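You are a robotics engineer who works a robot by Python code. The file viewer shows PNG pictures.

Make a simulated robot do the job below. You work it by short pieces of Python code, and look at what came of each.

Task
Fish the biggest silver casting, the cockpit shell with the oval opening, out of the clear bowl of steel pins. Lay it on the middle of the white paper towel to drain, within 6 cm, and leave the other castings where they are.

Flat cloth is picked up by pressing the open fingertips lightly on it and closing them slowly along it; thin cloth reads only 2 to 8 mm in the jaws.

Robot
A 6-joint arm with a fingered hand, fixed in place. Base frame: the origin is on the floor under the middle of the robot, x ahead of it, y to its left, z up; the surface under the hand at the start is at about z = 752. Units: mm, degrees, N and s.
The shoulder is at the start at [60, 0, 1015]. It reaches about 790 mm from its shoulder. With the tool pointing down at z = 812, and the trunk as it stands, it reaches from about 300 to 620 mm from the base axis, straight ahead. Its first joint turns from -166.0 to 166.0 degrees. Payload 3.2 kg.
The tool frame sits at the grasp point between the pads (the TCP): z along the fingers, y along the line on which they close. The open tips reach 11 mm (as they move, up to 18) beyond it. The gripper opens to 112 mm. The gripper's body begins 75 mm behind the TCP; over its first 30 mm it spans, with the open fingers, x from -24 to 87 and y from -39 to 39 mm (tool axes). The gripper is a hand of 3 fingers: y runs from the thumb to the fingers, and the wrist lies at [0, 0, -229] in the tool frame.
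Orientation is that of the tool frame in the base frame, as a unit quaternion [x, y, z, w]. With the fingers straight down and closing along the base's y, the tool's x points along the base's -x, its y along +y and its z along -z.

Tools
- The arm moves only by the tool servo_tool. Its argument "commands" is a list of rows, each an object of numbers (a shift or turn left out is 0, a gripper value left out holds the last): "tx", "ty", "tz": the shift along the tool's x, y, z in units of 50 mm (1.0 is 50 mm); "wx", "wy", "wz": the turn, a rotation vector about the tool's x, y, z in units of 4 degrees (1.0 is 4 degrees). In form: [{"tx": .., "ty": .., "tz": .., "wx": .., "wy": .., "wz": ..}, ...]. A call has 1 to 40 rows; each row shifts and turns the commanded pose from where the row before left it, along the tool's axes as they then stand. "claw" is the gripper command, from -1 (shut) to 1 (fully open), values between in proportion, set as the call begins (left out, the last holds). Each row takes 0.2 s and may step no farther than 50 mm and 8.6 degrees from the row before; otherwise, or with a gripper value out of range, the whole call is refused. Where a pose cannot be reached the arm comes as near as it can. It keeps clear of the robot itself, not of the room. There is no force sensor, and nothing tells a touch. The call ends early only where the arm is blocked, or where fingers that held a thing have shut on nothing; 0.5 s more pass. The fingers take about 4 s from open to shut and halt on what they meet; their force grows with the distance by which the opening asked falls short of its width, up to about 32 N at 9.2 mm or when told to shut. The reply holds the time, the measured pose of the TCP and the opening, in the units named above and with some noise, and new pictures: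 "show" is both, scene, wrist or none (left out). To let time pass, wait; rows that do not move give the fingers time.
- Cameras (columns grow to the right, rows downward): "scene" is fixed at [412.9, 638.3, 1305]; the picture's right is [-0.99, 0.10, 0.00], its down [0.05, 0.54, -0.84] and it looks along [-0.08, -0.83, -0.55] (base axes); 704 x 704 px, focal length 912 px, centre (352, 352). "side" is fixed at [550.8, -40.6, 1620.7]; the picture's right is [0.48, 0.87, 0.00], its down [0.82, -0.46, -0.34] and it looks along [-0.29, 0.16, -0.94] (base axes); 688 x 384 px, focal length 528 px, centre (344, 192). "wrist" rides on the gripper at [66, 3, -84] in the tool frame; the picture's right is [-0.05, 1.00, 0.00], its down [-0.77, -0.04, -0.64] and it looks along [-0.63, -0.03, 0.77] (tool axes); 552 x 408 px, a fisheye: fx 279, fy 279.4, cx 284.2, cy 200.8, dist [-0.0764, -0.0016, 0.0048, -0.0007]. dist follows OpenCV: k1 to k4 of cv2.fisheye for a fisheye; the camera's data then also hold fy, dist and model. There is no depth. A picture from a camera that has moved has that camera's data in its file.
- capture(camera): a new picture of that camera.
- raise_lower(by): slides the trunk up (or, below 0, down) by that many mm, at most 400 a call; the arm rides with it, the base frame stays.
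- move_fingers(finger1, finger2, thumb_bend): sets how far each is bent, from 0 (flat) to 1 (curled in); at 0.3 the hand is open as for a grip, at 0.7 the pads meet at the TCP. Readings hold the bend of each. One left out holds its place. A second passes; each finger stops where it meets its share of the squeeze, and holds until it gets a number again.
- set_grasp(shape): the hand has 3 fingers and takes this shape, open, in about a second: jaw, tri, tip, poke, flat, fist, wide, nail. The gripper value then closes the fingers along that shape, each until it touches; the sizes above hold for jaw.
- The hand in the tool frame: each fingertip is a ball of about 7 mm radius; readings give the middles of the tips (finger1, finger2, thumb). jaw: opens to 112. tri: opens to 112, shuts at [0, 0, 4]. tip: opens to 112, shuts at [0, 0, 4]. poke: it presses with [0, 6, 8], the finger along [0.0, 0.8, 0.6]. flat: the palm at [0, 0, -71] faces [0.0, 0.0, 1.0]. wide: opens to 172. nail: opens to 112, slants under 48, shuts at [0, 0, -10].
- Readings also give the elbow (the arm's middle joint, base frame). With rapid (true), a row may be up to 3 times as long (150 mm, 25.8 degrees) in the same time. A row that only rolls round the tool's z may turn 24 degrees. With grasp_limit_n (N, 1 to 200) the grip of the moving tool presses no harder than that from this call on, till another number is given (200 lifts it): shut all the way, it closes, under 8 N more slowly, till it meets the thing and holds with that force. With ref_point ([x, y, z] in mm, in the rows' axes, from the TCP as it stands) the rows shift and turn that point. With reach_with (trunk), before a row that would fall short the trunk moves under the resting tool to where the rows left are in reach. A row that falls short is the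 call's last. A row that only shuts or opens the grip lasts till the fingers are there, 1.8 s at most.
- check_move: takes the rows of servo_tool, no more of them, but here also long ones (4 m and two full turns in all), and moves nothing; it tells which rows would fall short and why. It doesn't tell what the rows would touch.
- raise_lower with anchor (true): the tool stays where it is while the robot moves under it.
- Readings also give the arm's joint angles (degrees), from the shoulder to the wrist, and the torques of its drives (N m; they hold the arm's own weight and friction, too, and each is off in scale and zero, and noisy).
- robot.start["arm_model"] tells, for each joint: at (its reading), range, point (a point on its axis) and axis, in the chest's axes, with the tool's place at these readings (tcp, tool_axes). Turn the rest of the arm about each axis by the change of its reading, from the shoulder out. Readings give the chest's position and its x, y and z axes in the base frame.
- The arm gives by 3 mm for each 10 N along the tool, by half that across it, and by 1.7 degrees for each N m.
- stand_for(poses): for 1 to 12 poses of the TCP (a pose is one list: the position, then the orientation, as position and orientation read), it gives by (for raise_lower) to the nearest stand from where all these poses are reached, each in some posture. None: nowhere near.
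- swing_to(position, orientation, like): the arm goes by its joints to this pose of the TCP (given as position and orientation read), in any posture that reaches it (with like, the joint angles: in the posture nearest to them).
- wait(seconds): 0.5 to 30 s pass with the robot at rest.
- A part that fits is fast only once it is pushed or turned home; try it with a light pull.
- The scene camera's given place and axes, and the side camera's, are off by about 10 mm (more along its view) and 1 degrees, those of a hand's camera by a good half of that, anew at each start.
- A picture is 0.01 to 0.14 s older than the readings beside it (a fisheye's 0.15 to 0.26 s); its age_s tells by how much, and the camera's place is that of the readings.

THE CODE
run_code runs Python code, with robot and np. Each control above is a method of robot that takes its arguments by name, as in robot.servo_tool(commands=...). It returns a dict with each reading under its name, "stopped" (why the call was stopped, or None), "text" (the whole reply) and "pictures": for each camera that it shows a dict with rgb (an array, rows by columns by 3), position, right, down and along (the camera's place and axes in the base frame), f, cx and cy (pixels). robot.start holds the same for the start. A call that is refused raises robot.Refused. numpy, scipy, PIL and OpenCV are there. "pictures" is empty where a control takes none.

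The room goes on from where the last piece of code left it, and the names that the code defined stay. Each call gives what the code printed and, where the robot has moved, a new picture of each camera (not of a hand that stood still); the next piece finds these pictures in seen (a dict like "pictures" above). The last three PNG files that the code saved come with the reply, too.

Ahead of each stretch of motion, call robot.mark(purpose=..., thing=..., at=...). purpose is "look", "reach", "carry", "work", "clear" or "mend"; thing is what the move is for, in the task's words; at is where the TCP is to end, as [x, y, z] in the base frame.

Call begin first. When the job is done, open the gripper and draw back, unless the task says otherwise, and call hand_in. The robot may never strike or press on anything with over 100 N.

Request:
begin()

```text
The code runs in /workdir/runs/start0.
clock: 0.0
position: [442.8, -140.3, 1077.2]
orientation: [0.0, 1.0, 0.0, 0.001]
width: 112.1
shape: jaw
bend: [0.3, 0.3, 0.3]
fingertips: [[9.7, 61.8, 4.6], [-10.1, 62.0, 5.0], [-0.6, -63.8, 4.2]]
joint angles: [20.1, 23.0, 0.0, 67.2, -35.0, 109.1, -145.2]
joint torques: [-0.03, -10.98, -0.39, -3.33, 0.02, 0.05, -0.1]
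elbow: [198.6, -50.6, 1274.2]
trunk travel left (down, up): [-498.0, 92.0]
chest position: [0.1, -0.8, 1015.3]
chest axes: [[1.0, -0.0002, 0.0], [0.0002, 1.0, 0.0], [0.0, 0.0, 1.0]]
at 0 s; pictures: scene, wrist, side
```

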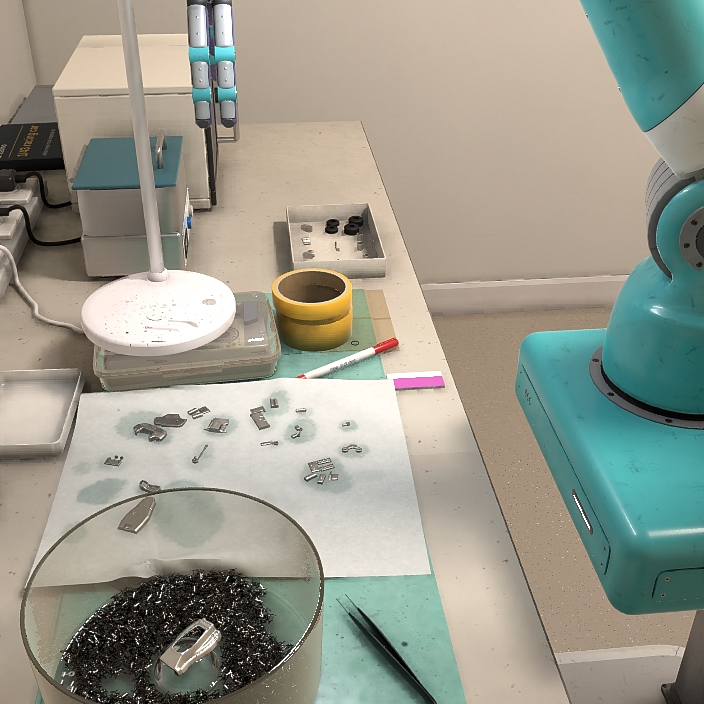

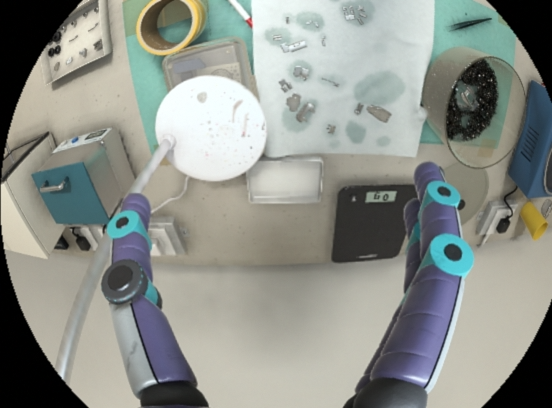

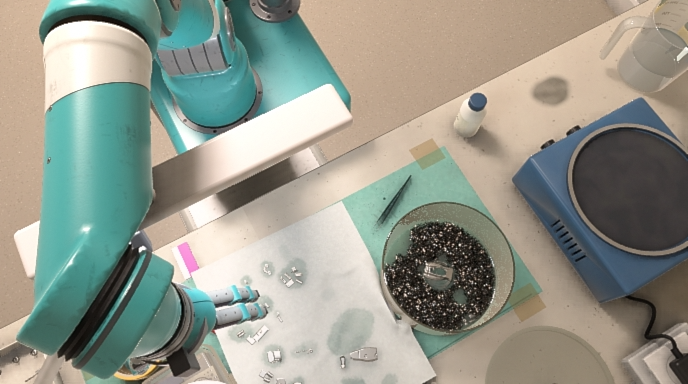

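```python
from PIL import Image
import cv2
S=robot.start
print(S.keys())
for k,v in S.items():
    if k not in('pictures','text'): print(k,v)
P=S['pictures']
for k,v in P.items():
    print(k,{a:b for a,b in v.items() if a!='rgb'})
def crop(p,box,s,name):
    im=Image.fromarray(p['rgb']).crop(box); im=im.resize((im.width*s,im.height*s),Image.BICUBIC); im.save(name)
crop(P['scene'],(100,570,280,704),6,'a.png')
crop(P['side'],(370,190,530,350),6,'b.png')
crop(P['wrist'],(400,30,552,190),6,'c.png')
```

```text
dict_keys(['stopped', 'text', 'clock', 'position', 'orientation', 'width', 'shape', 'bend', 'fingertips', 'joint angles', 'joint torques', 'elbow', 'trunk travel left (down, up)', 'chest position', 'chest axes', 'pictures', 'arm_model'])
stopped None
clock 0.0
position [442.8, -140.3, 1077.2]
orientation [0.0, 1.0, 0.0, 0.001]
width 112.1
shape jaw
bend [0.3, 0.3, 0.3]
fingertips [[9.7, 61.8, 4.6], [-10.1, 62.0, 5.0], [-0.6, -63.8, 4.2]]
joint angles [20.1, 23.0, 0.0, 67.2, -35.0, 109.1, -145.2]
joint torques [-0.03, -10.98, -0.39, -3.33, 0.02, 0.05, -0.1]
elbow [198.6, -50.6, 1274.2]
trunk travel left (down, up) [-498.0, 92.0]
chest position [0.1, -0.8, 1015.3]
chest axes [[1.0, -0.0002, 0.0], [0.0002, 1.0, 0.0], [0.0, 0.0, 1.0]]
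arm_model {'at': [20.14, 23.04, 0.0, 67.17, -35.05, 109.14, -145.17], 'range': [[-164.0, 164.0], [-84.0, 118.0], [0.0, 0.0], [2.0, 147.0], [-164.0, 164.0], [-164.0, 164.0], [-172.0, 172.0]], 'point': [[60.0, 0.0, -152.2], [60.0, 0.0, 0.1], [92.6, -12.0, 81.7], [198.0, -50.7, 259.0], [276.6, -79.5, 292.6], [443.4, -140.7, 291.9], [443.4, -140.6, 221.9]], 'axis': [[0.0, 0.0, -1.0], [0.3444, 0.9388, 0.0], [0.0, 0.0, 0.0], [0.3444, 0.9388, 0.0], [0.9388, -0.3444, -0.0037], [0.712, 0.4939, -0.4991], [0.001, 0.0008, -1.0]], 'slides': [False, False, False, False, False, False, False], 'tcp': [443.6, -140.5, 63.2], 'tool_axes': [[-1.0, 0.0013, -0.001], [0.0013, 1.0, 0.0008], [0.001, 0.0008, -1.0]]}
scene {'position': array([ 412.9,  638.3, 1305. ]), 'right': array([-0.9949,  0.1005,  0.    ]), 'down': array([ 0.0549,  0.5434, -0.8377]), 'along': array([-0.0842, -0.8335, -0.5461]), 'f': 912.1, 'cx': 352.0, 'cy': 352.0, 'age_s': 0.112}
wrist {'position': array([ 376.5, -136.6, 1162.3]), 'right': array([0.0481, 0.9988, 0.0015]), 'down': array([ 0.7708, -0.0381,  0.636 ]), 'along': array([ 0.6352, -0.0294, -0.7717]), 'f': 279.0, 'cx': 284.2, 'cy': 200.8, 'fy': 279.4, 'dist': array([-0.0764, -0.0016,  0.0048, -0.0007]), 'model': 'fisheye', 'age_s': 0.208}
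side {'position': array([ 550.8,  -40.6, 1620.7]), 'right': array([0.4849, 0.8746, 0.    ]), 'down': array([ 0.8234, -0.4565, -0.3372]), 'along': array([-0.2949,  0.1635, -0.9414]), 'f': 527.5, 'cx': 344.0, 'cy': 192.0, 'age_s': 0.093}
at 0 s; pictures: a.png, b.png, c.png
```

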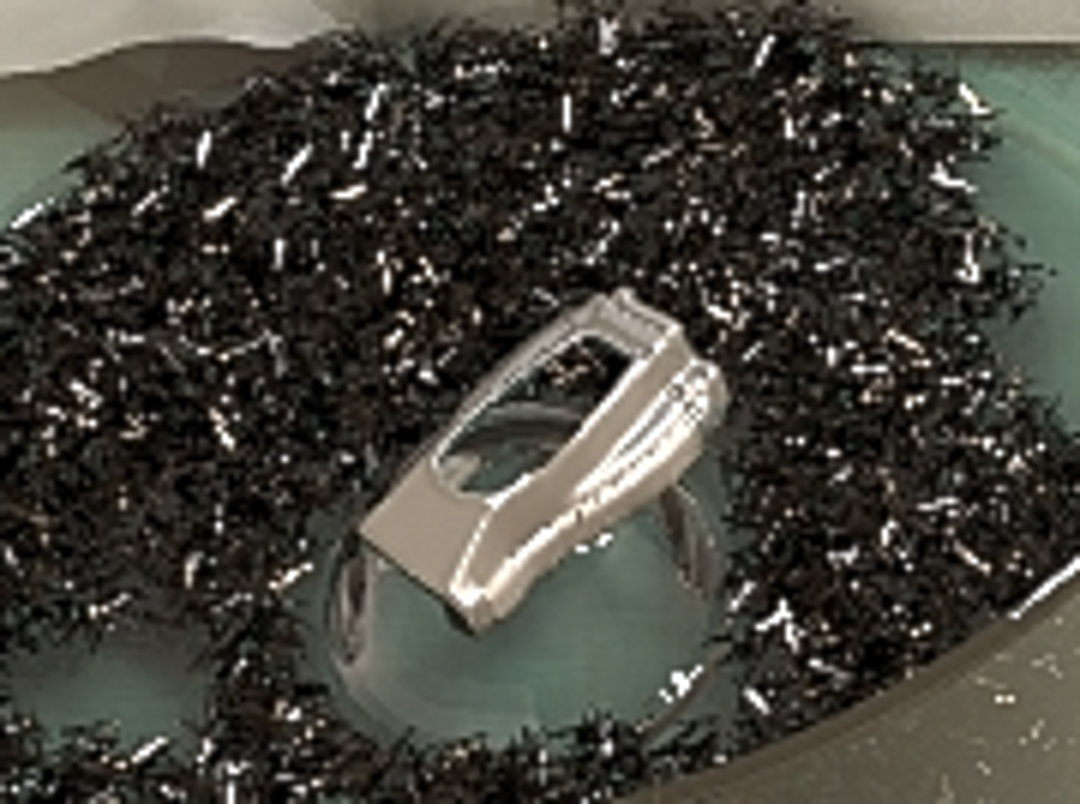

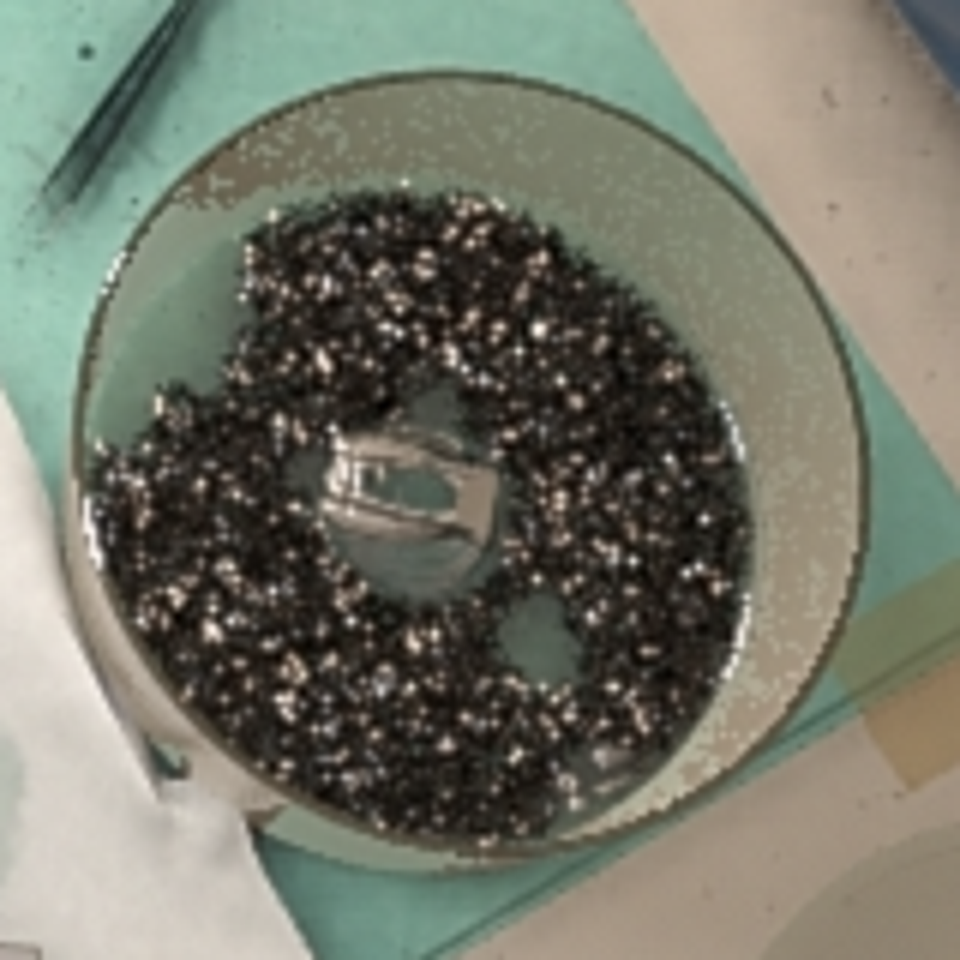

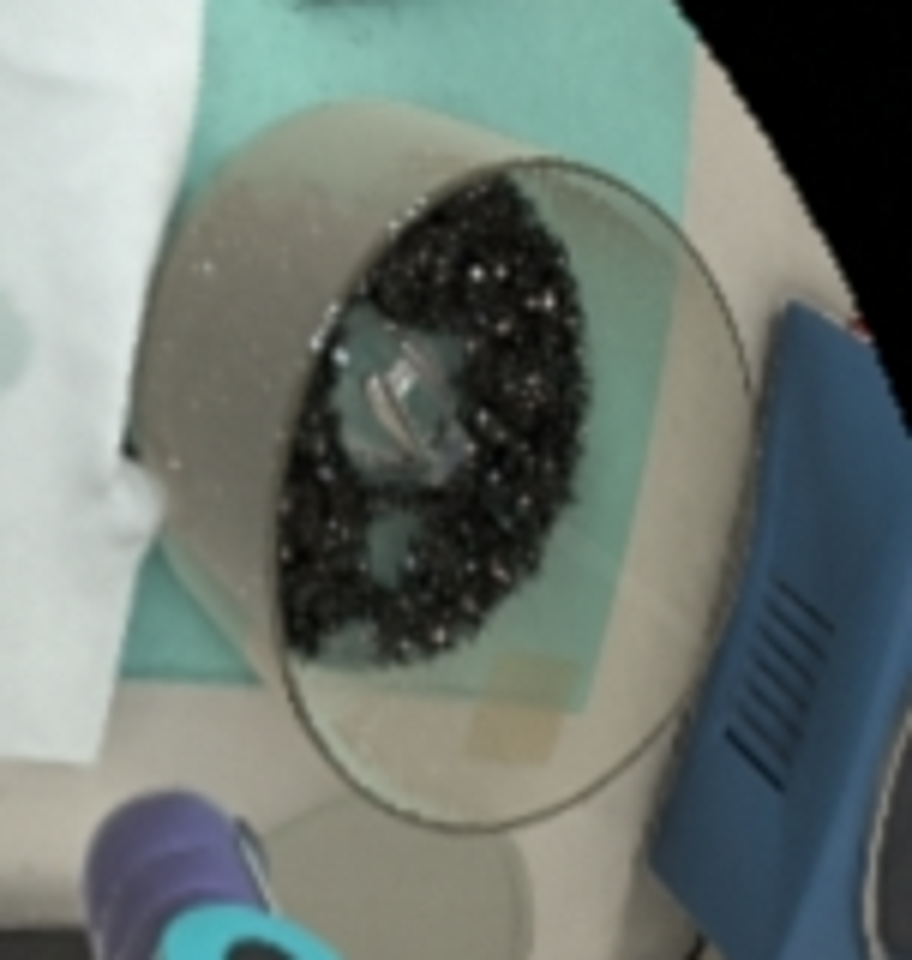

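```python
def ray(p,u,v):
    if p.get('model')=='fisheye':
        K=np.array([[p['f'],0,p['cx']],[0,p['fy'],p['cy']],[0,0,1.]])
        xy=cv2.fisheye.undistortPoints(np.array([[[u,v]]],float),K,np.array(p['dist'],float)).ravel()
    else: xy=np.array([(u-p['cx'])/p['f'],(v-p['cy'])/p['f']])
    d=xy[0]*np.array(p['right'])+xy[1]*np.array(p['down'])+np.array(p['along'])
    return np.array(p['position'],float),d/np.linalg.norm(d)
def proj(p,X):
    X=np.atleast_2d(X)-np.array(p['position'])
    c=np.stack([X@p['right'],X@p['down'],X@p['along']],1)
    if p.get('model')=='fisheye':
        r=np.hypot(c[:,0],c[:,1]); th=np.arctan2(r,c[:,2]); k=p['dist']
        td=th*(1+k[0]*th**2+k[1]*th**4+k[2]*th**6+k[3]*th**8)
        return np.stack([p['cx']+p['f']*td*c[:,0]/r,p['cy']+p['fy']*td*c[:,1]/r],1)
    return np.stack([p['cx']+p['f']*c[:,0]/c[:,2],p['cy']+p['f']*c[:,1]/c[:,2]],1)
def onz(p,u,v,z):
    o,d=ray(p,u,v); return o+d*(z-o[2])/d[2]
def tri(*obs):
    A=np.zeros((3,3));b=np.zeros(3);R=[ray(*o) for o in obs]
    for o,d in R:
        M=np.eye(3)-np.outer(d,d);A+=M;b+=M@o
    X=np.linalg.solve(A,b)
    return X.round(1),[round(float(np.linalg.norm(np.cross(X-o,d))),1) for o,d in R]
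def avg(cam,n=8):
    L=[robot.capture(camera=cam)['pictures'][cam] for i in range(n)]
    p=dict(L[-1]); p['rgb']=np.mean([l['rgb'] for l in L],0).round().astype(np.uint8)
    for k in('position','right','down','along'): p[k]=np.mean([l[k] for l in L],0)
    return p
A0={c:avg(c) for c in('scene','side','wrist')}
def crop(p,box,s,name,grid=None):
    im=Image.fromarray(p['rgb']).crop(box); im=im.resize((int(im.width*s),int(im.height*s)),Image.LANCZOS); im.save(name)
crop(A0['scene'],(0,340,480,704),3,'a.png')
crop(A0['side'],(160,130,560,384),4,'b.png')
crop(A0['wrist'],(230,0,552,200),5,'c.png')
sc,sd,w0=A0['scene'],A0['side'],A0['wrist']
print(tri((sc,100+540/6,570+415/6),(sd,370+410/6,190+487/6)))
print(tri((sc,100+540/6,570+415/6),(sd,370+410/6,190+487/6),(w0,400+405/6,30+390/6)))
print(robot.capture(camera='side')['clock'] if 'clock' in robot.capture(camera='side') else '')
```

```text
(array([482.1, 178.7, 759.1]), [4.9, 4.9])
(array([481.4, 180.4, 762.2]), [5.4, 5.1, 2.5])
at 0 s; pictures: a.png, b.png, c.png
```

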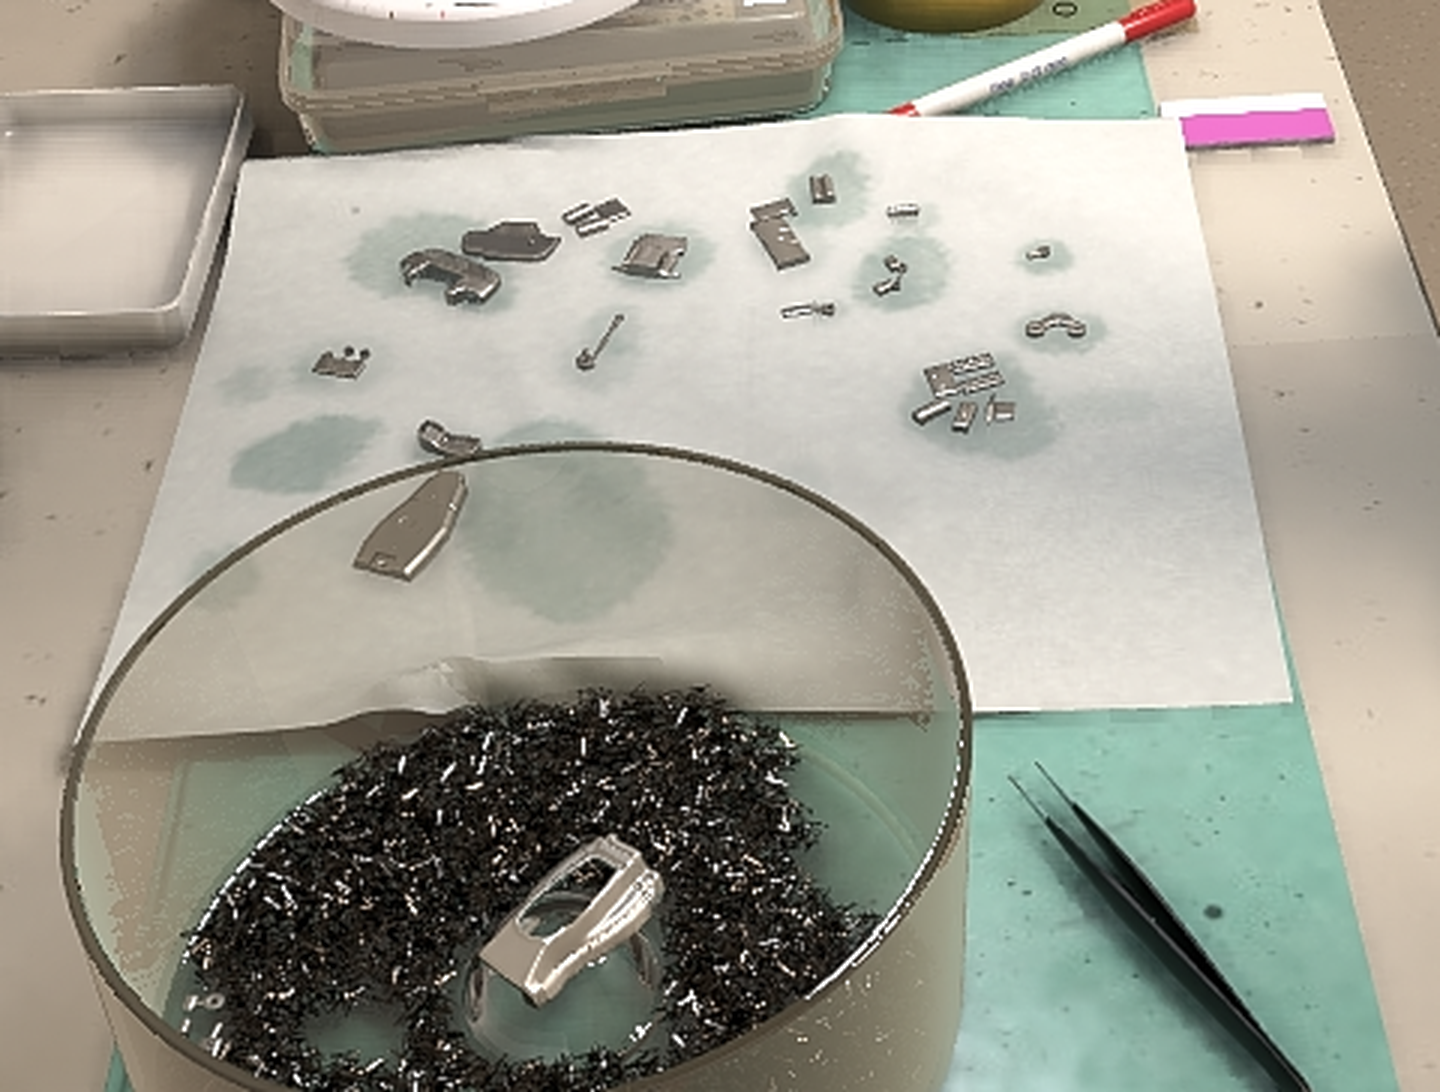

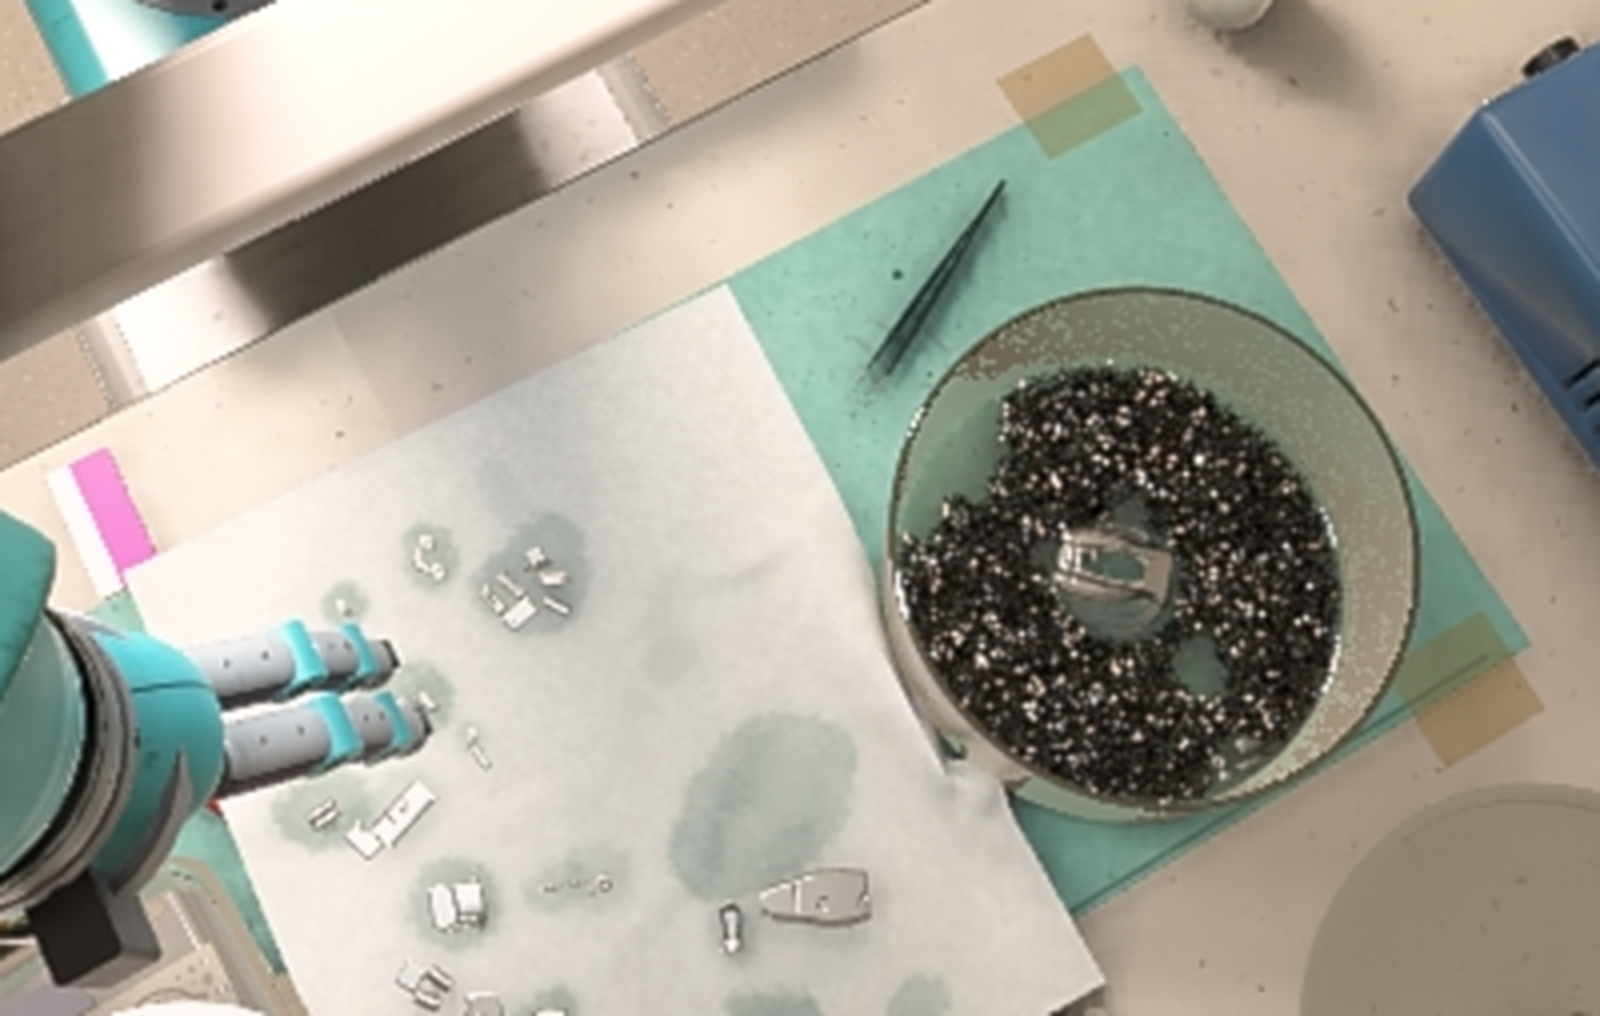

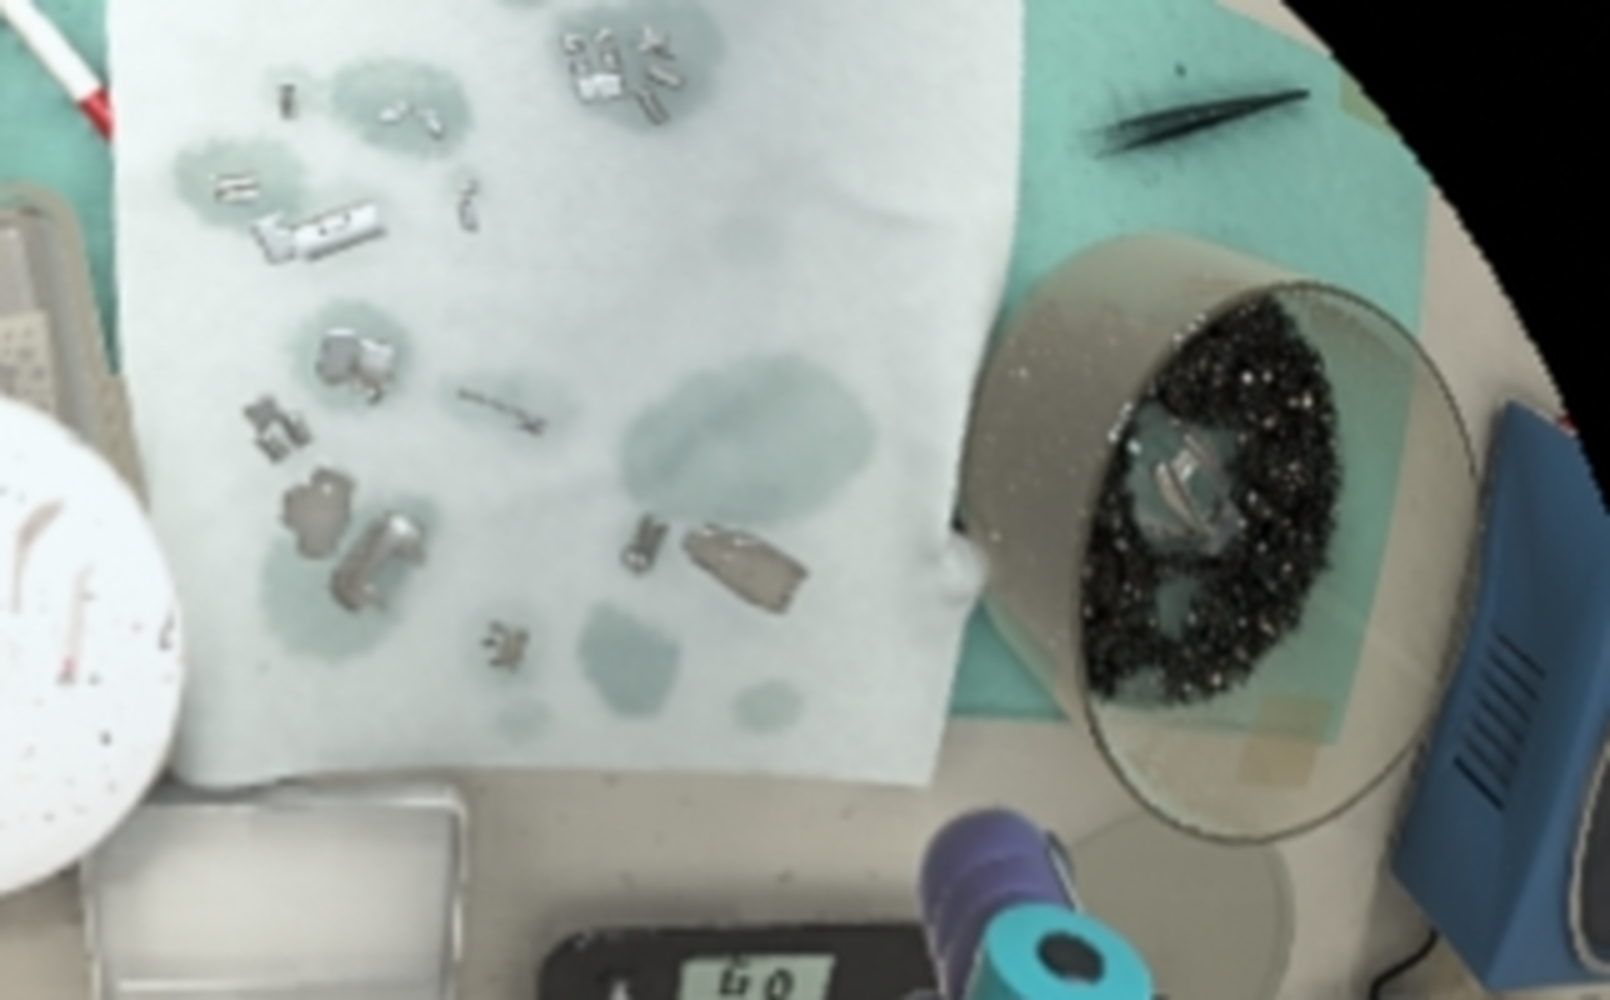

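```python
from scipy.optimize import least_squares
from scipy.spatial.transform import Rotation as Rot
a=lambda x,y:('sc',x/3,340+y/3)
b=lambda x,y:('sd',160+x/4,130+y/4)
c=lambda x,y:('w0',230+x/5,y/5)
PT={'t1':[a(1293,702),b(727,285)],'t2':[a(1180,120),b(125,572)],'t3':[b(1105,983),c(930,786)],
'spot':[a(1214,912),b(897,274),c(1180,70)],'ring':[a(586,358),b(604,884),c(533,425)],'U':[a(822,189),b(322,816),c(236,186)],
'bit':[a(1040,252),b(343,607)],'h1':[a(355,568),b(870,918),c(785,612)],'h2':[a(410,578),b(866,870),c(806,570)],
'tw':[b(1004,182),c(1308,93)],'mat':[b(1531,642),c(1335,743)],'sp':[a(808,310),b(478,748),c(468,205)],'q':[a(340,363),c(506,645)],
'sq':[a(652,254),b(457,904),c(356,362)],'dot':[a(355,210),c(263,666)]}
for k,o in PT.items(): print(k,tri(*[({'sc':sc,'sd':sd,'w0':w0}[n],u,v) for n,u,v in o]))
R0=Rot.from_quat(S['orientation']); tips=np.array(S['position'])+R0.apply(S['fingertips'])
print(tips); print(proj(sc,tips),proj(sd,tips),proj(w0,tips))
crop(sc,(160,40,280,160),8,'a.png');crop(sd,(200,260,300,350),10,'b.png');crop(w0,(0,0,552,408),2.5,'c.png')
```

```text
t1 (array([288. , 102.8, 726.4]), [3.7, 3.7])
t2 (array([ 278.8, -183.6,  728.2]), [5.3, 5.3])
t3 (array([611.6,  87. , 769.6]), [1.4, 1.4])
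spot (array([322.5, 176.8, 736. ]), [4.9, 8.0, 5.6])
ring (array([492. , -61. , 735.4]), [4.4, 7.7, 3.9])
U (array([ 412. , -150.2,  731.3]), [5.0, 7.0, 2.5])
bit (array([ 337.6, -108.8,  728.7]), [5.6, 5.6])
h1 (array([555.3,  28.7, 736.9]), [5.3, 9.6, 5.7])
h2 (array([538.7,  35.6, 737.4]), [5.0, 9.0, 5.2])
tw (array([313.5, 223.8, 768.8]), [0.2, 0.2])
mat (array([586. , 309.1, 760.2]), [0.5, 0.5])
sp (array([419. , -81.3, 732.8]), [4.9, 7.7, 3.4])
q (array([575.2, -65.5, 733.1]), [0.6, 0.6])
sq (array([ 471. , -116.4,  733.7]), [5.3, 8.5, 3.6])
dot (array([ 579.9, -148.4,  733.8]), [1.0, 1.0])
[[ 433.10921939  -78.5        1072.58060922]
 [ 452.90997979  -78.3        1072.22020998]
 [ 443.40839879 -204.1        1073.0012084 ]]
[[235.70291184 107.52577394]
 [210.5444369  108.86519476]
 [225.03815241  63.07017718]] [[256.60264712 293.9336311 ]
 [265.28318112 310.95190141]
 [146.32091343 365.18014514]] [[427.84947972 163.68255532]
 [417.89888001 199.46659644]
 [143.17681211 194.98436859]]
at 0 s; pictures: a.png, b.png, c.png
```

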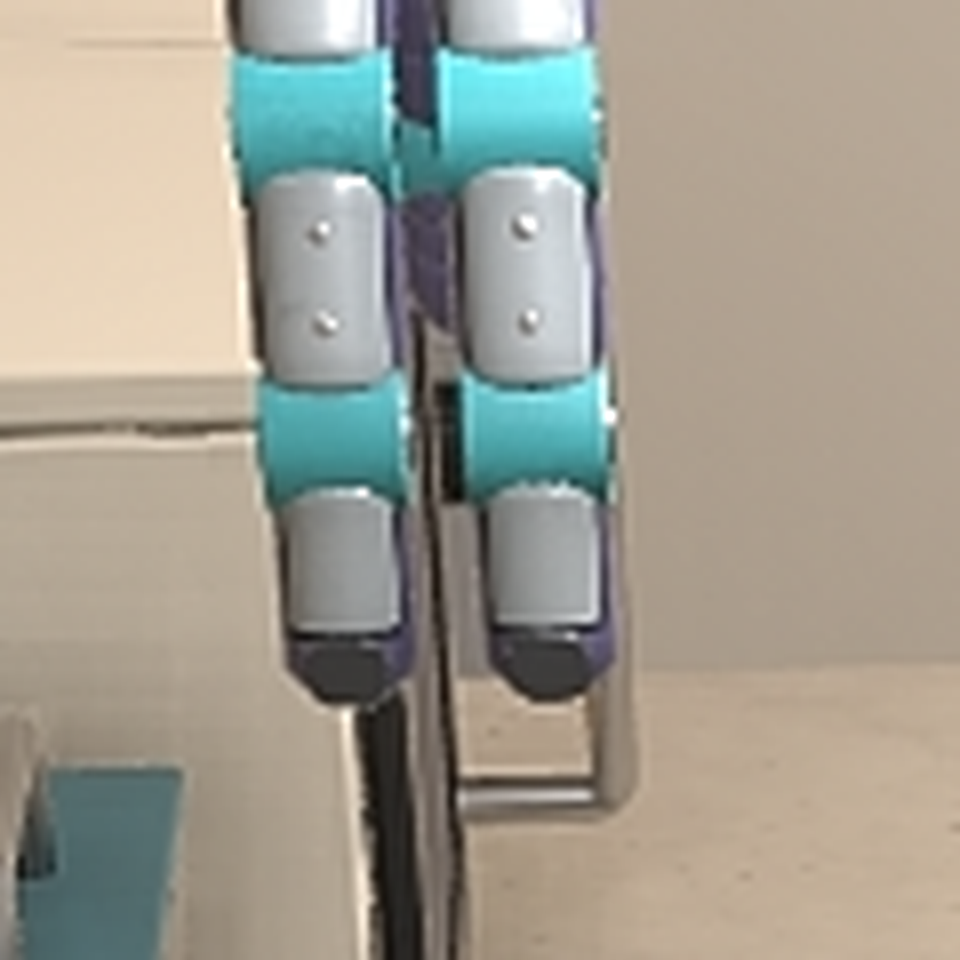

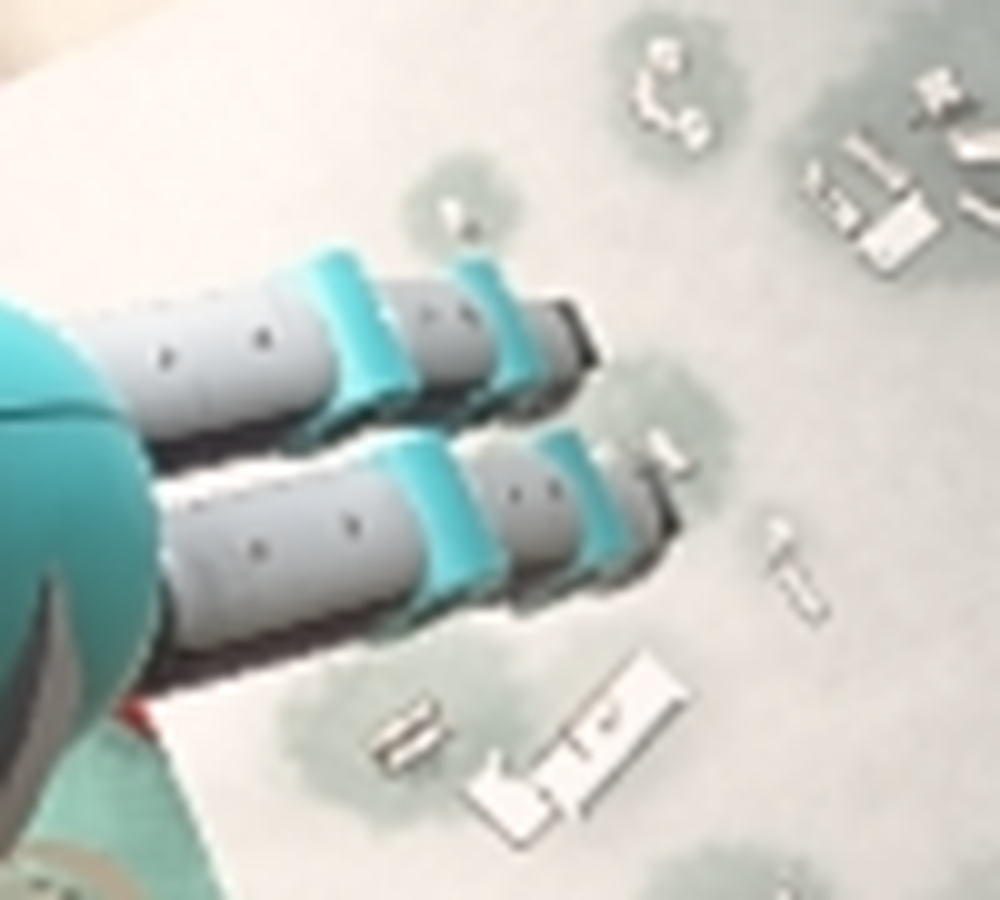

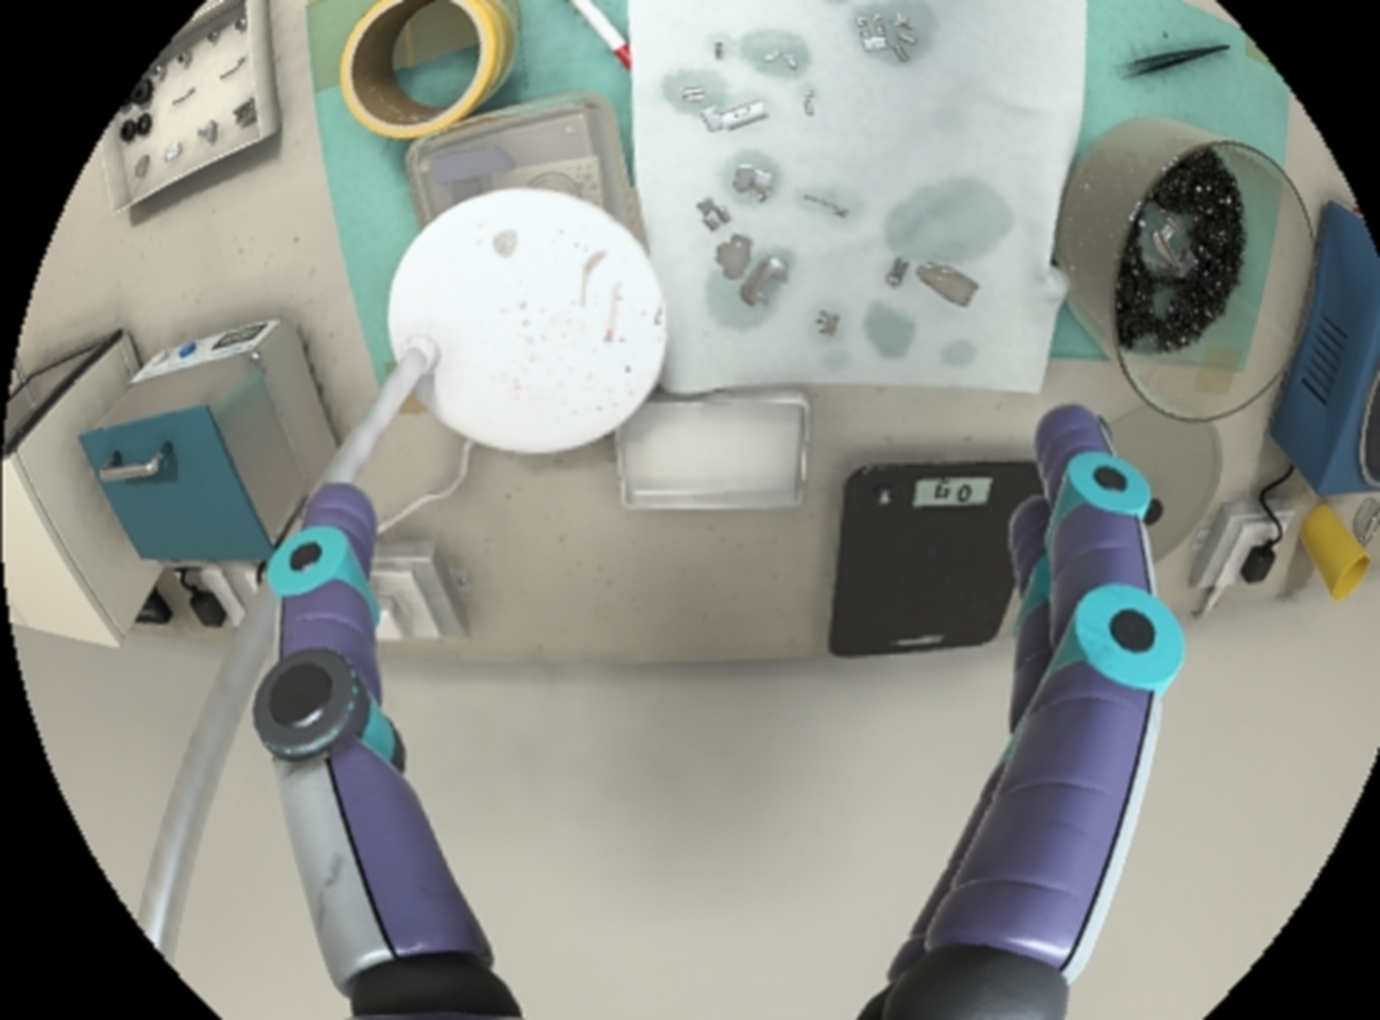

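```python
def adj(p,x,Rt=None):
    # x: shift(3), rotvec deg(3); in tool axes when Rt given
    q=dict(p); dp=np.array(x[:3]); rv=np.radians(x[3:6])
    if Rt is not None: dp=Rt.apply(dp); rv=Rt.apply(rv)
    R=Rot.from_rotvec(rv); q['position']=np.array(p['position'])+dp
    for k in('right','down','along'): q[k]=R.apply(p[k])
    return q
CAM={'sc':(sc,0,None),'sd':(sd,1,None),'w0':(w0,2,R0)}
KN=[('sc',160+553/8,40+638/8,tips[0]),('sc',160+348/8,40+641/8,tips[1]),('sd',254,295,tips[0]),('sd',262.2,312.2,tips[1]),
('w0',428.5,177,tips[0]),('w0',419,213.6,tips[1]),('w0',136,208.5,tips[2])]
HZ={'t1':(0.5,1),'t2':(1,2),'t3':(1,3),'spot':(0,.5),'ring':(2,1.5),'U':(2,1.5),'bit':(2,1.5),'h1':(2,2),'h2':(2,2),'tw':(2,2),'mat':(0,.5),'sp':(2,1.5),'q':(2,1.5),'sq':(4,3),'dot':(.5,1)}
def cams(x): return {n:adj(p,x[6*i:6*i+6],Rt) for n,(p,i,Rt) in CAM.items()}
def BA(zs=3):
    keys=list(PT)
    X0=[tri(*[(CAM[n][0],u,v) for n,u,v in PT[k]])[0] for k in keys]
    def res(x):
        C=cams(x); r=[]
        r+=list(x[:18]/np.array([7,7,7,.7,.7,.7]*2+[4,4,4,.4,.4,.4]))
        r.append((x[18]-752)/zs)
        for j,k in enumerate(keys):
            X=x[19+3*j:22+3*j]
            for n,u,v in PT[k]: r+=list((proj(C[n],X)[0]-[u,v])/.7)
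            if k in HZ: r.append((X[2]-x[18]-HZ[k][0])/HZ[k][1])
        for n,u,v,X in KN: r+=list((proj(C[n],X)[0]-[u,v])/2)
        return np.array(r)
    s=least_squares(res,np.r_[np.zeros(18),752,np.ravel(X0)],loss='soft_l1')
    x=s.x; C=cams(x); print(x[:18].reshape(3,6).round(2),x[18],s.cost)
    W={k:x[19+3*j:22+3*j] for j,k in enumerate(keys)}
    for k in keys: print(k,W[k].round(1),[(n,(proj(C[n],W[k])[0]-[u,v]).round(1).tolist()) for n,u,v in PT[k]])
    print([(n,(proj(C[n],X)[0]-[u,v]).round(1).tolist()) for n,u,v,X in KN])
    return x,C,W
xx,C,W=BA()
print(tri((C['sc'],100+540/6,570+415/6),(C['sd'],370+410/6,190+487/6)))
# rim
rim=[a(600,445),a(968,720),a(65,830),a(200,560),a(400,466),a(800,493),a(900,572),a(900,905),a(700,1058),a(150,1017),
 b(1140,289),b(1417,560),b(892,540),b(1165,808),b(1340,366),b(1000,755),b(1345,735),c(1305,284),c(1255,841),c(1083,620),c(1476,470)]
def rr(x):
    return [np.linalg.norm(onz(C[n],u,v,x[2])[:2]-x[:2])-x[3] for n,u,v in rim]
s=least_squares(rr,[480,180,850,90]);print(s.x,s.fun.round(1))
for nm,o in dict(t1=a(1293,702),t2=a(1180,120),t4=a(245,160),t3=b(1105,983)).items(): print(nm,onz(C[o[0]],o[1],o[2],753))
crop(sc,(145,605,235,704),11,'a.png');crop(sd,(415,250,465,300),20,'b.png')
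```

```text
[[ -0.06 -15.02  -1.6   -0.45   0.43  -0.27]
 [  1.06   0.31   0.53   0.36   0.08   0.15]
 [  2.35   1.48   6.39  -0.12   0.06  -0.08]] 749.7501397945305 9.629110098011584
t1 [289.5 104.3 750.2] [('sc', [-0.1, 0.0]), ('sd', [-0.2, -0.3])]
t2 [ 280.1 -175.5  750.7] [('sc', [-0.1, 0.0]), ('sd', [-0.1, -0.2])]
t3 [613.3  95.1 753.5] [('sd', [0.4, -0.1]), ('w0', [-0.6, -0.2])]
spot [321.5 171.7 749.8] [('sc', [0.0, 0.1]), ('sd', [-0.1, 0.2]), ('w0', [0.1, -0.1])]
ring [486.  -59.9 752. ] [('sc', [-0.2, 0.1]), ('sd', [-0.7, 0.0]), ('w0', [0.3, -0.1])]
U [ 408.8 -145.3  751.2] [('sc', [-0.0, -0.1]), ('sd', [0.1, -0.2]), ('w0', [-0.0, 0.1])]
bit [ 337.6 -102.2  751.3] [('sc', [0.1, -0.1]), ('sd', [0.2, 0.1])]
h1 [548.1  27.4 751.1] [('sc', [-0.0, -0.1]), ('sd', [0.3, -0.3]), ('w0', [-0.3, 0.0])]
h2 [531.9  34.  751.8] [('sc', [-0.0, 0.0]), ('sd', [-0.2, 0.2]), ('w0', [0.2, -0.1])]
tw [308.  235.2 752.5] [('sd', [0.3, 0.1]), ('w0', [-0.3, -0.3])]
mat [585.6 319.7 749.7] [('sd', [-0.2, 0.0]), ('w0', [0.5, 0.4])]
sp [415.5 -79.2 751. ] [('sc', [-0.0, -0.2]), ('sd', [0.0, 0.2]), ('w0', [0.2, -0.2])]
q [562.7 -66.7 750.8] [('sc', [0.2, -0.1]), ('w0', [0.2, 0.4])]
sq [ 465.9 -113.   751.8] [('sc', [0.3, -0.2]), ('sd', [0.2, 0.3]), ('w0', [0.1, 0.1])]
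dot [ 566.6 -146.2  751.7] [('sc', [-0.0, 0.7]), ('w0', [-0.6, -0.0])]
[('sc', [0.1, -0.4]), ('sc', [0.1, 0.5]), ('sd', [-0.5, 0.3]), ('sd', [-0.1, 0.2]), ('w0', [0.5, 0.2]), ('w0', [-1.0, -0.7]), ('w0', [0.7, -0.1])]
(array([478.1, 178. , 781.4]), [0.2, 0.2])
[482.5099312  181.70035389 841.32101114  98.46274528] [-1.6  0.7 -0.2  4.2  1.2 -1.8 -2.  -0.1 -0.5  0.   0.  -0.7  0.3 -0.
  3.   2.3 -1.6  1.7 -2.7 -1.7 -0.4]
t1 [289.96580327 106.75756505 753.        ]
t2 [ 280.4736718  -172.45398967  753.        ]
t4 [ 607.48179678 -179.09490545  753.        ]
t3 [613.2535448   94.57894135 753.        ]
at 0 s; pictures: a.png, b.png
```

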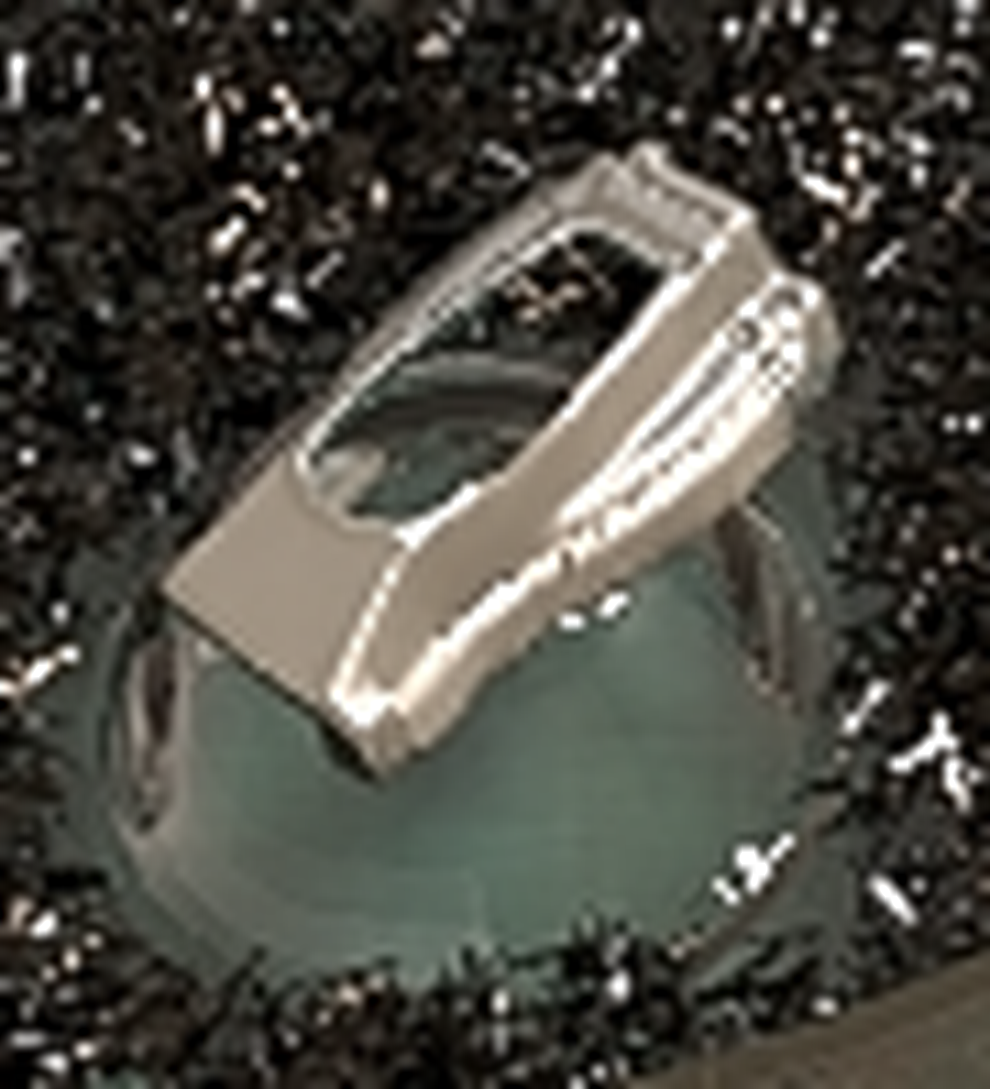

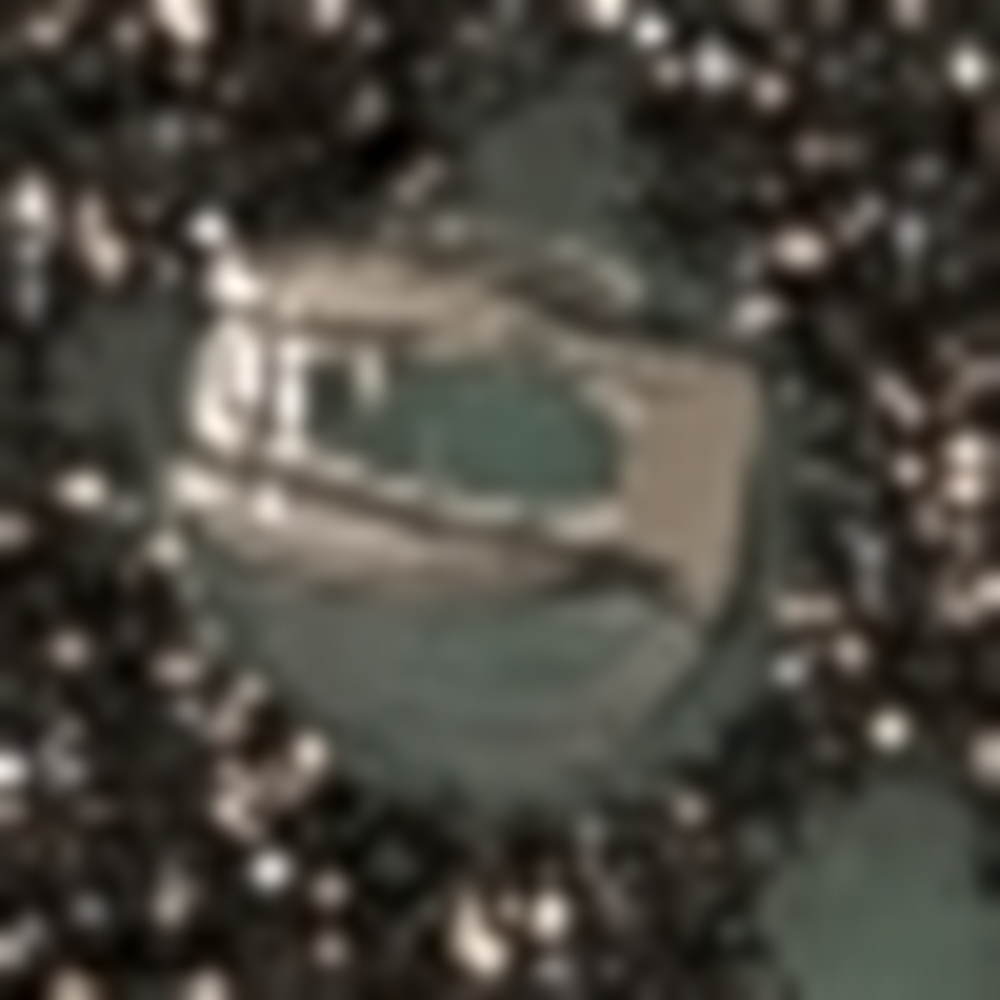

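```python
A=lambda x,y:(C['sc'],145+x/11,605+y/11)
B=lambda x,y:(C['sd'],415+x/20,250+y/20)
for nm,p,q in [('FL',A(165,585),B(715,615)),('FR',A(345,710),B(755,380)),('RL',A(645,150),B(200,440)),('RR',A(750,212),B(225,325)),('oRL',A(580,230),B(305,435)),('oRR',A(668,275),B(312,362)),('oF',A(345,510),B(622,465)),('shR',A(800,295),B(232,280))]:
    print(nm,tri(p,q))
for q in [B(380,245),B(360,595),B(170,490),B(215,260),B(560,585),B(560,330)]: print(onz(*q,774).round(1))
for z in(766,770,774):print(z,[onz(*q,z).round(1) for q in [A(380,780),A(600,585),A(790,455),A(835,360)]])
for z in(752,756,760):print('boss',z,[onz(*q,z).round(1) for q in [A(105,780),A(830,720),A(480,1010)]])
```

```text
FL (array([499.7, 188.4, 776.2]), [1.0, 1.0])
FR (array([486.4, 201.1, 778.8]), [0.1, 0.1])
RL (array([469. , 158.9, 780. ]), [0.0, 0.0])
RR (array([462. , 165.4, 780.6]), [0.1, 0.1])
oRL (array([472.9, 166.2, 781.1]), [0.0, 0.0])
oRR (array([467.6, 170. , 780.4]), [0.4, 0.4])
oF (array([487.1, 187.3, 780.9]), [0.1, 0.1])
shR (array([458.8, 168.9, 776.4]), [0.1, 0.1])
[461.9 181.6 774. ]
[485.4 164.9 774. ]
[470.7 156.  774. ]
[456.4 169.2 774. ]
[492.5 179.5 774. ]
[474.9 190.7 774. ]
766 [array([485.8, 196.4, 766. ]), array([472.3, 182.6, 766. ]), array([460.2, 173.3, 766. ]), array([457.4, 165.7, 766. ])]
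770 [array([485.2, 199.6, 770. ]), array([471.9, 185.8, 770. ]), array([459.9, 176.6, 770. ]), array([457.1, 169.1, 770. ])]
774 [array([484.7, 202.8, 774. ]), array([471.5, 189.1, 774. ]), array([459.5, 180. , 774. ]), array([456.8, 172.5, 774. ])]
boss 752 [array([505.6, 183.5, 752. ]), array([458.5, 183.5, 752. ]), array([480.4, 203.7, 752. ])]
boss 756 [array([504.9, 186.7, 756. ]), array([458.1, 186.7, 756. ]), array([479.9, 206.7, 756. ])]
boss 760 [array([504.2, 189.9, 760. ]), array([457.8, 189.9, 760. ]), array([479.4, 209.8, 760. ])]
at 0 s; pictures: none, as the robot has not moved
```

```python
crop(sd,(0,0,380,384),4,'a.png');crop(sc,(0,0,704,400),2,'b.png')
for z in(1100,1150,1200,1250,1300):
    Q=[onz(C['sd'],u,v,z) for u,v in[(330,85),(352,120),(15,235),(33,275)]]
    print(z,np.round(Q).tolist(),proj(C['sc'],Q).round().tolist())
print(tri((C['sc'],157,275),(C['w0'],422/2.5,355/2.5)))
am=S['arm_model'];J=np.array(am['point'])+S['chest position'];print(J,proj(C['sd'],J).round(),proj(C['sc'],J).round())
```

```text
1100 [[267.0, 102.0, 1100.0], [317.0, 102.0, 1100.0], [267.0, -263.0, 1100.0], [316.0, -259.0, 1100.0]] [[497.0, 163.0], [416.0, 166.0], [405.0, 23.0], [354.0, 25.0]]
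1150 [[294.0, 88.0, 1150.0], [340.0, 88.0, 1150.0], [294.0, -241.0, 1150.0], [338.0, -238.0, 1150.0]] [[454.0, 76.0], [378.0, 78.0], [381.0, -28.0], [332.0, -27.0]]
1200 [[321.0, 74.0, 1200.0], [362.0, 75.0, 1200.0], [322.0, -220.0, 1200.0], [361.0, -217.0, 1200.0]] [[409.0, -17.0], [338.0, -16.0], [353.0, -86.0], [307.0, -85.0]]
1250 [[349.0, 61.0, 1250.0], [385.0, 61.0, 1250.0], [349.0, -199.0, 1250.0], [384.0, -196.0, 1250.0]] [[360.0, -117.0], [294.0, -117.0], [322.0, -152.0], [279.0, -152.0]]
1300 [[376.0, 47.0, 1300.0], [407.0, 47.0, 1300.0], [376.0, -177.0, 1300.0], [406.0, -175.0, 1300.0]] [[307.0, -224.0], [248.0, -225.0], [287.0, -227.0], [247.0, -227.0]]
(array([ 532.1, -306.9,  821.2]), [0.0, 0.0])
[[ 6.0100e+01 -8.0000e-01  8.6310e+02]
 [ 6.0100e+01 -8.0000e-01  1.0154e+03]
 [ 9.2700e+01 -1.2800e+01  1.0970e+03]
 [ 1.9810e+02 -5.1500e+01  1.2743e+03]
 [ 2.7670e+02 -8.0300e+01  1.3079e+03]
 [ 4.4350e+02 -1.4150e+02  1.3072e+03]
 [ 4.4350e+02 -1.4140e+02  1.2372e+03]] [[218.  92.]
 [194.  34.]
 [177.  16.]
 [120. -15.]
 [102.  47.]
 [102. 300.]
 [144. 315.]] [[ 677.  373.]
 [ 716.  210.]
 [ 691.  103.]
 [ 568. -177.]
 [ 445. -239.]
 [ 193. -239.]
 [ 201. -126.]]
at 0 s; pictures: a.png, b.png
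```

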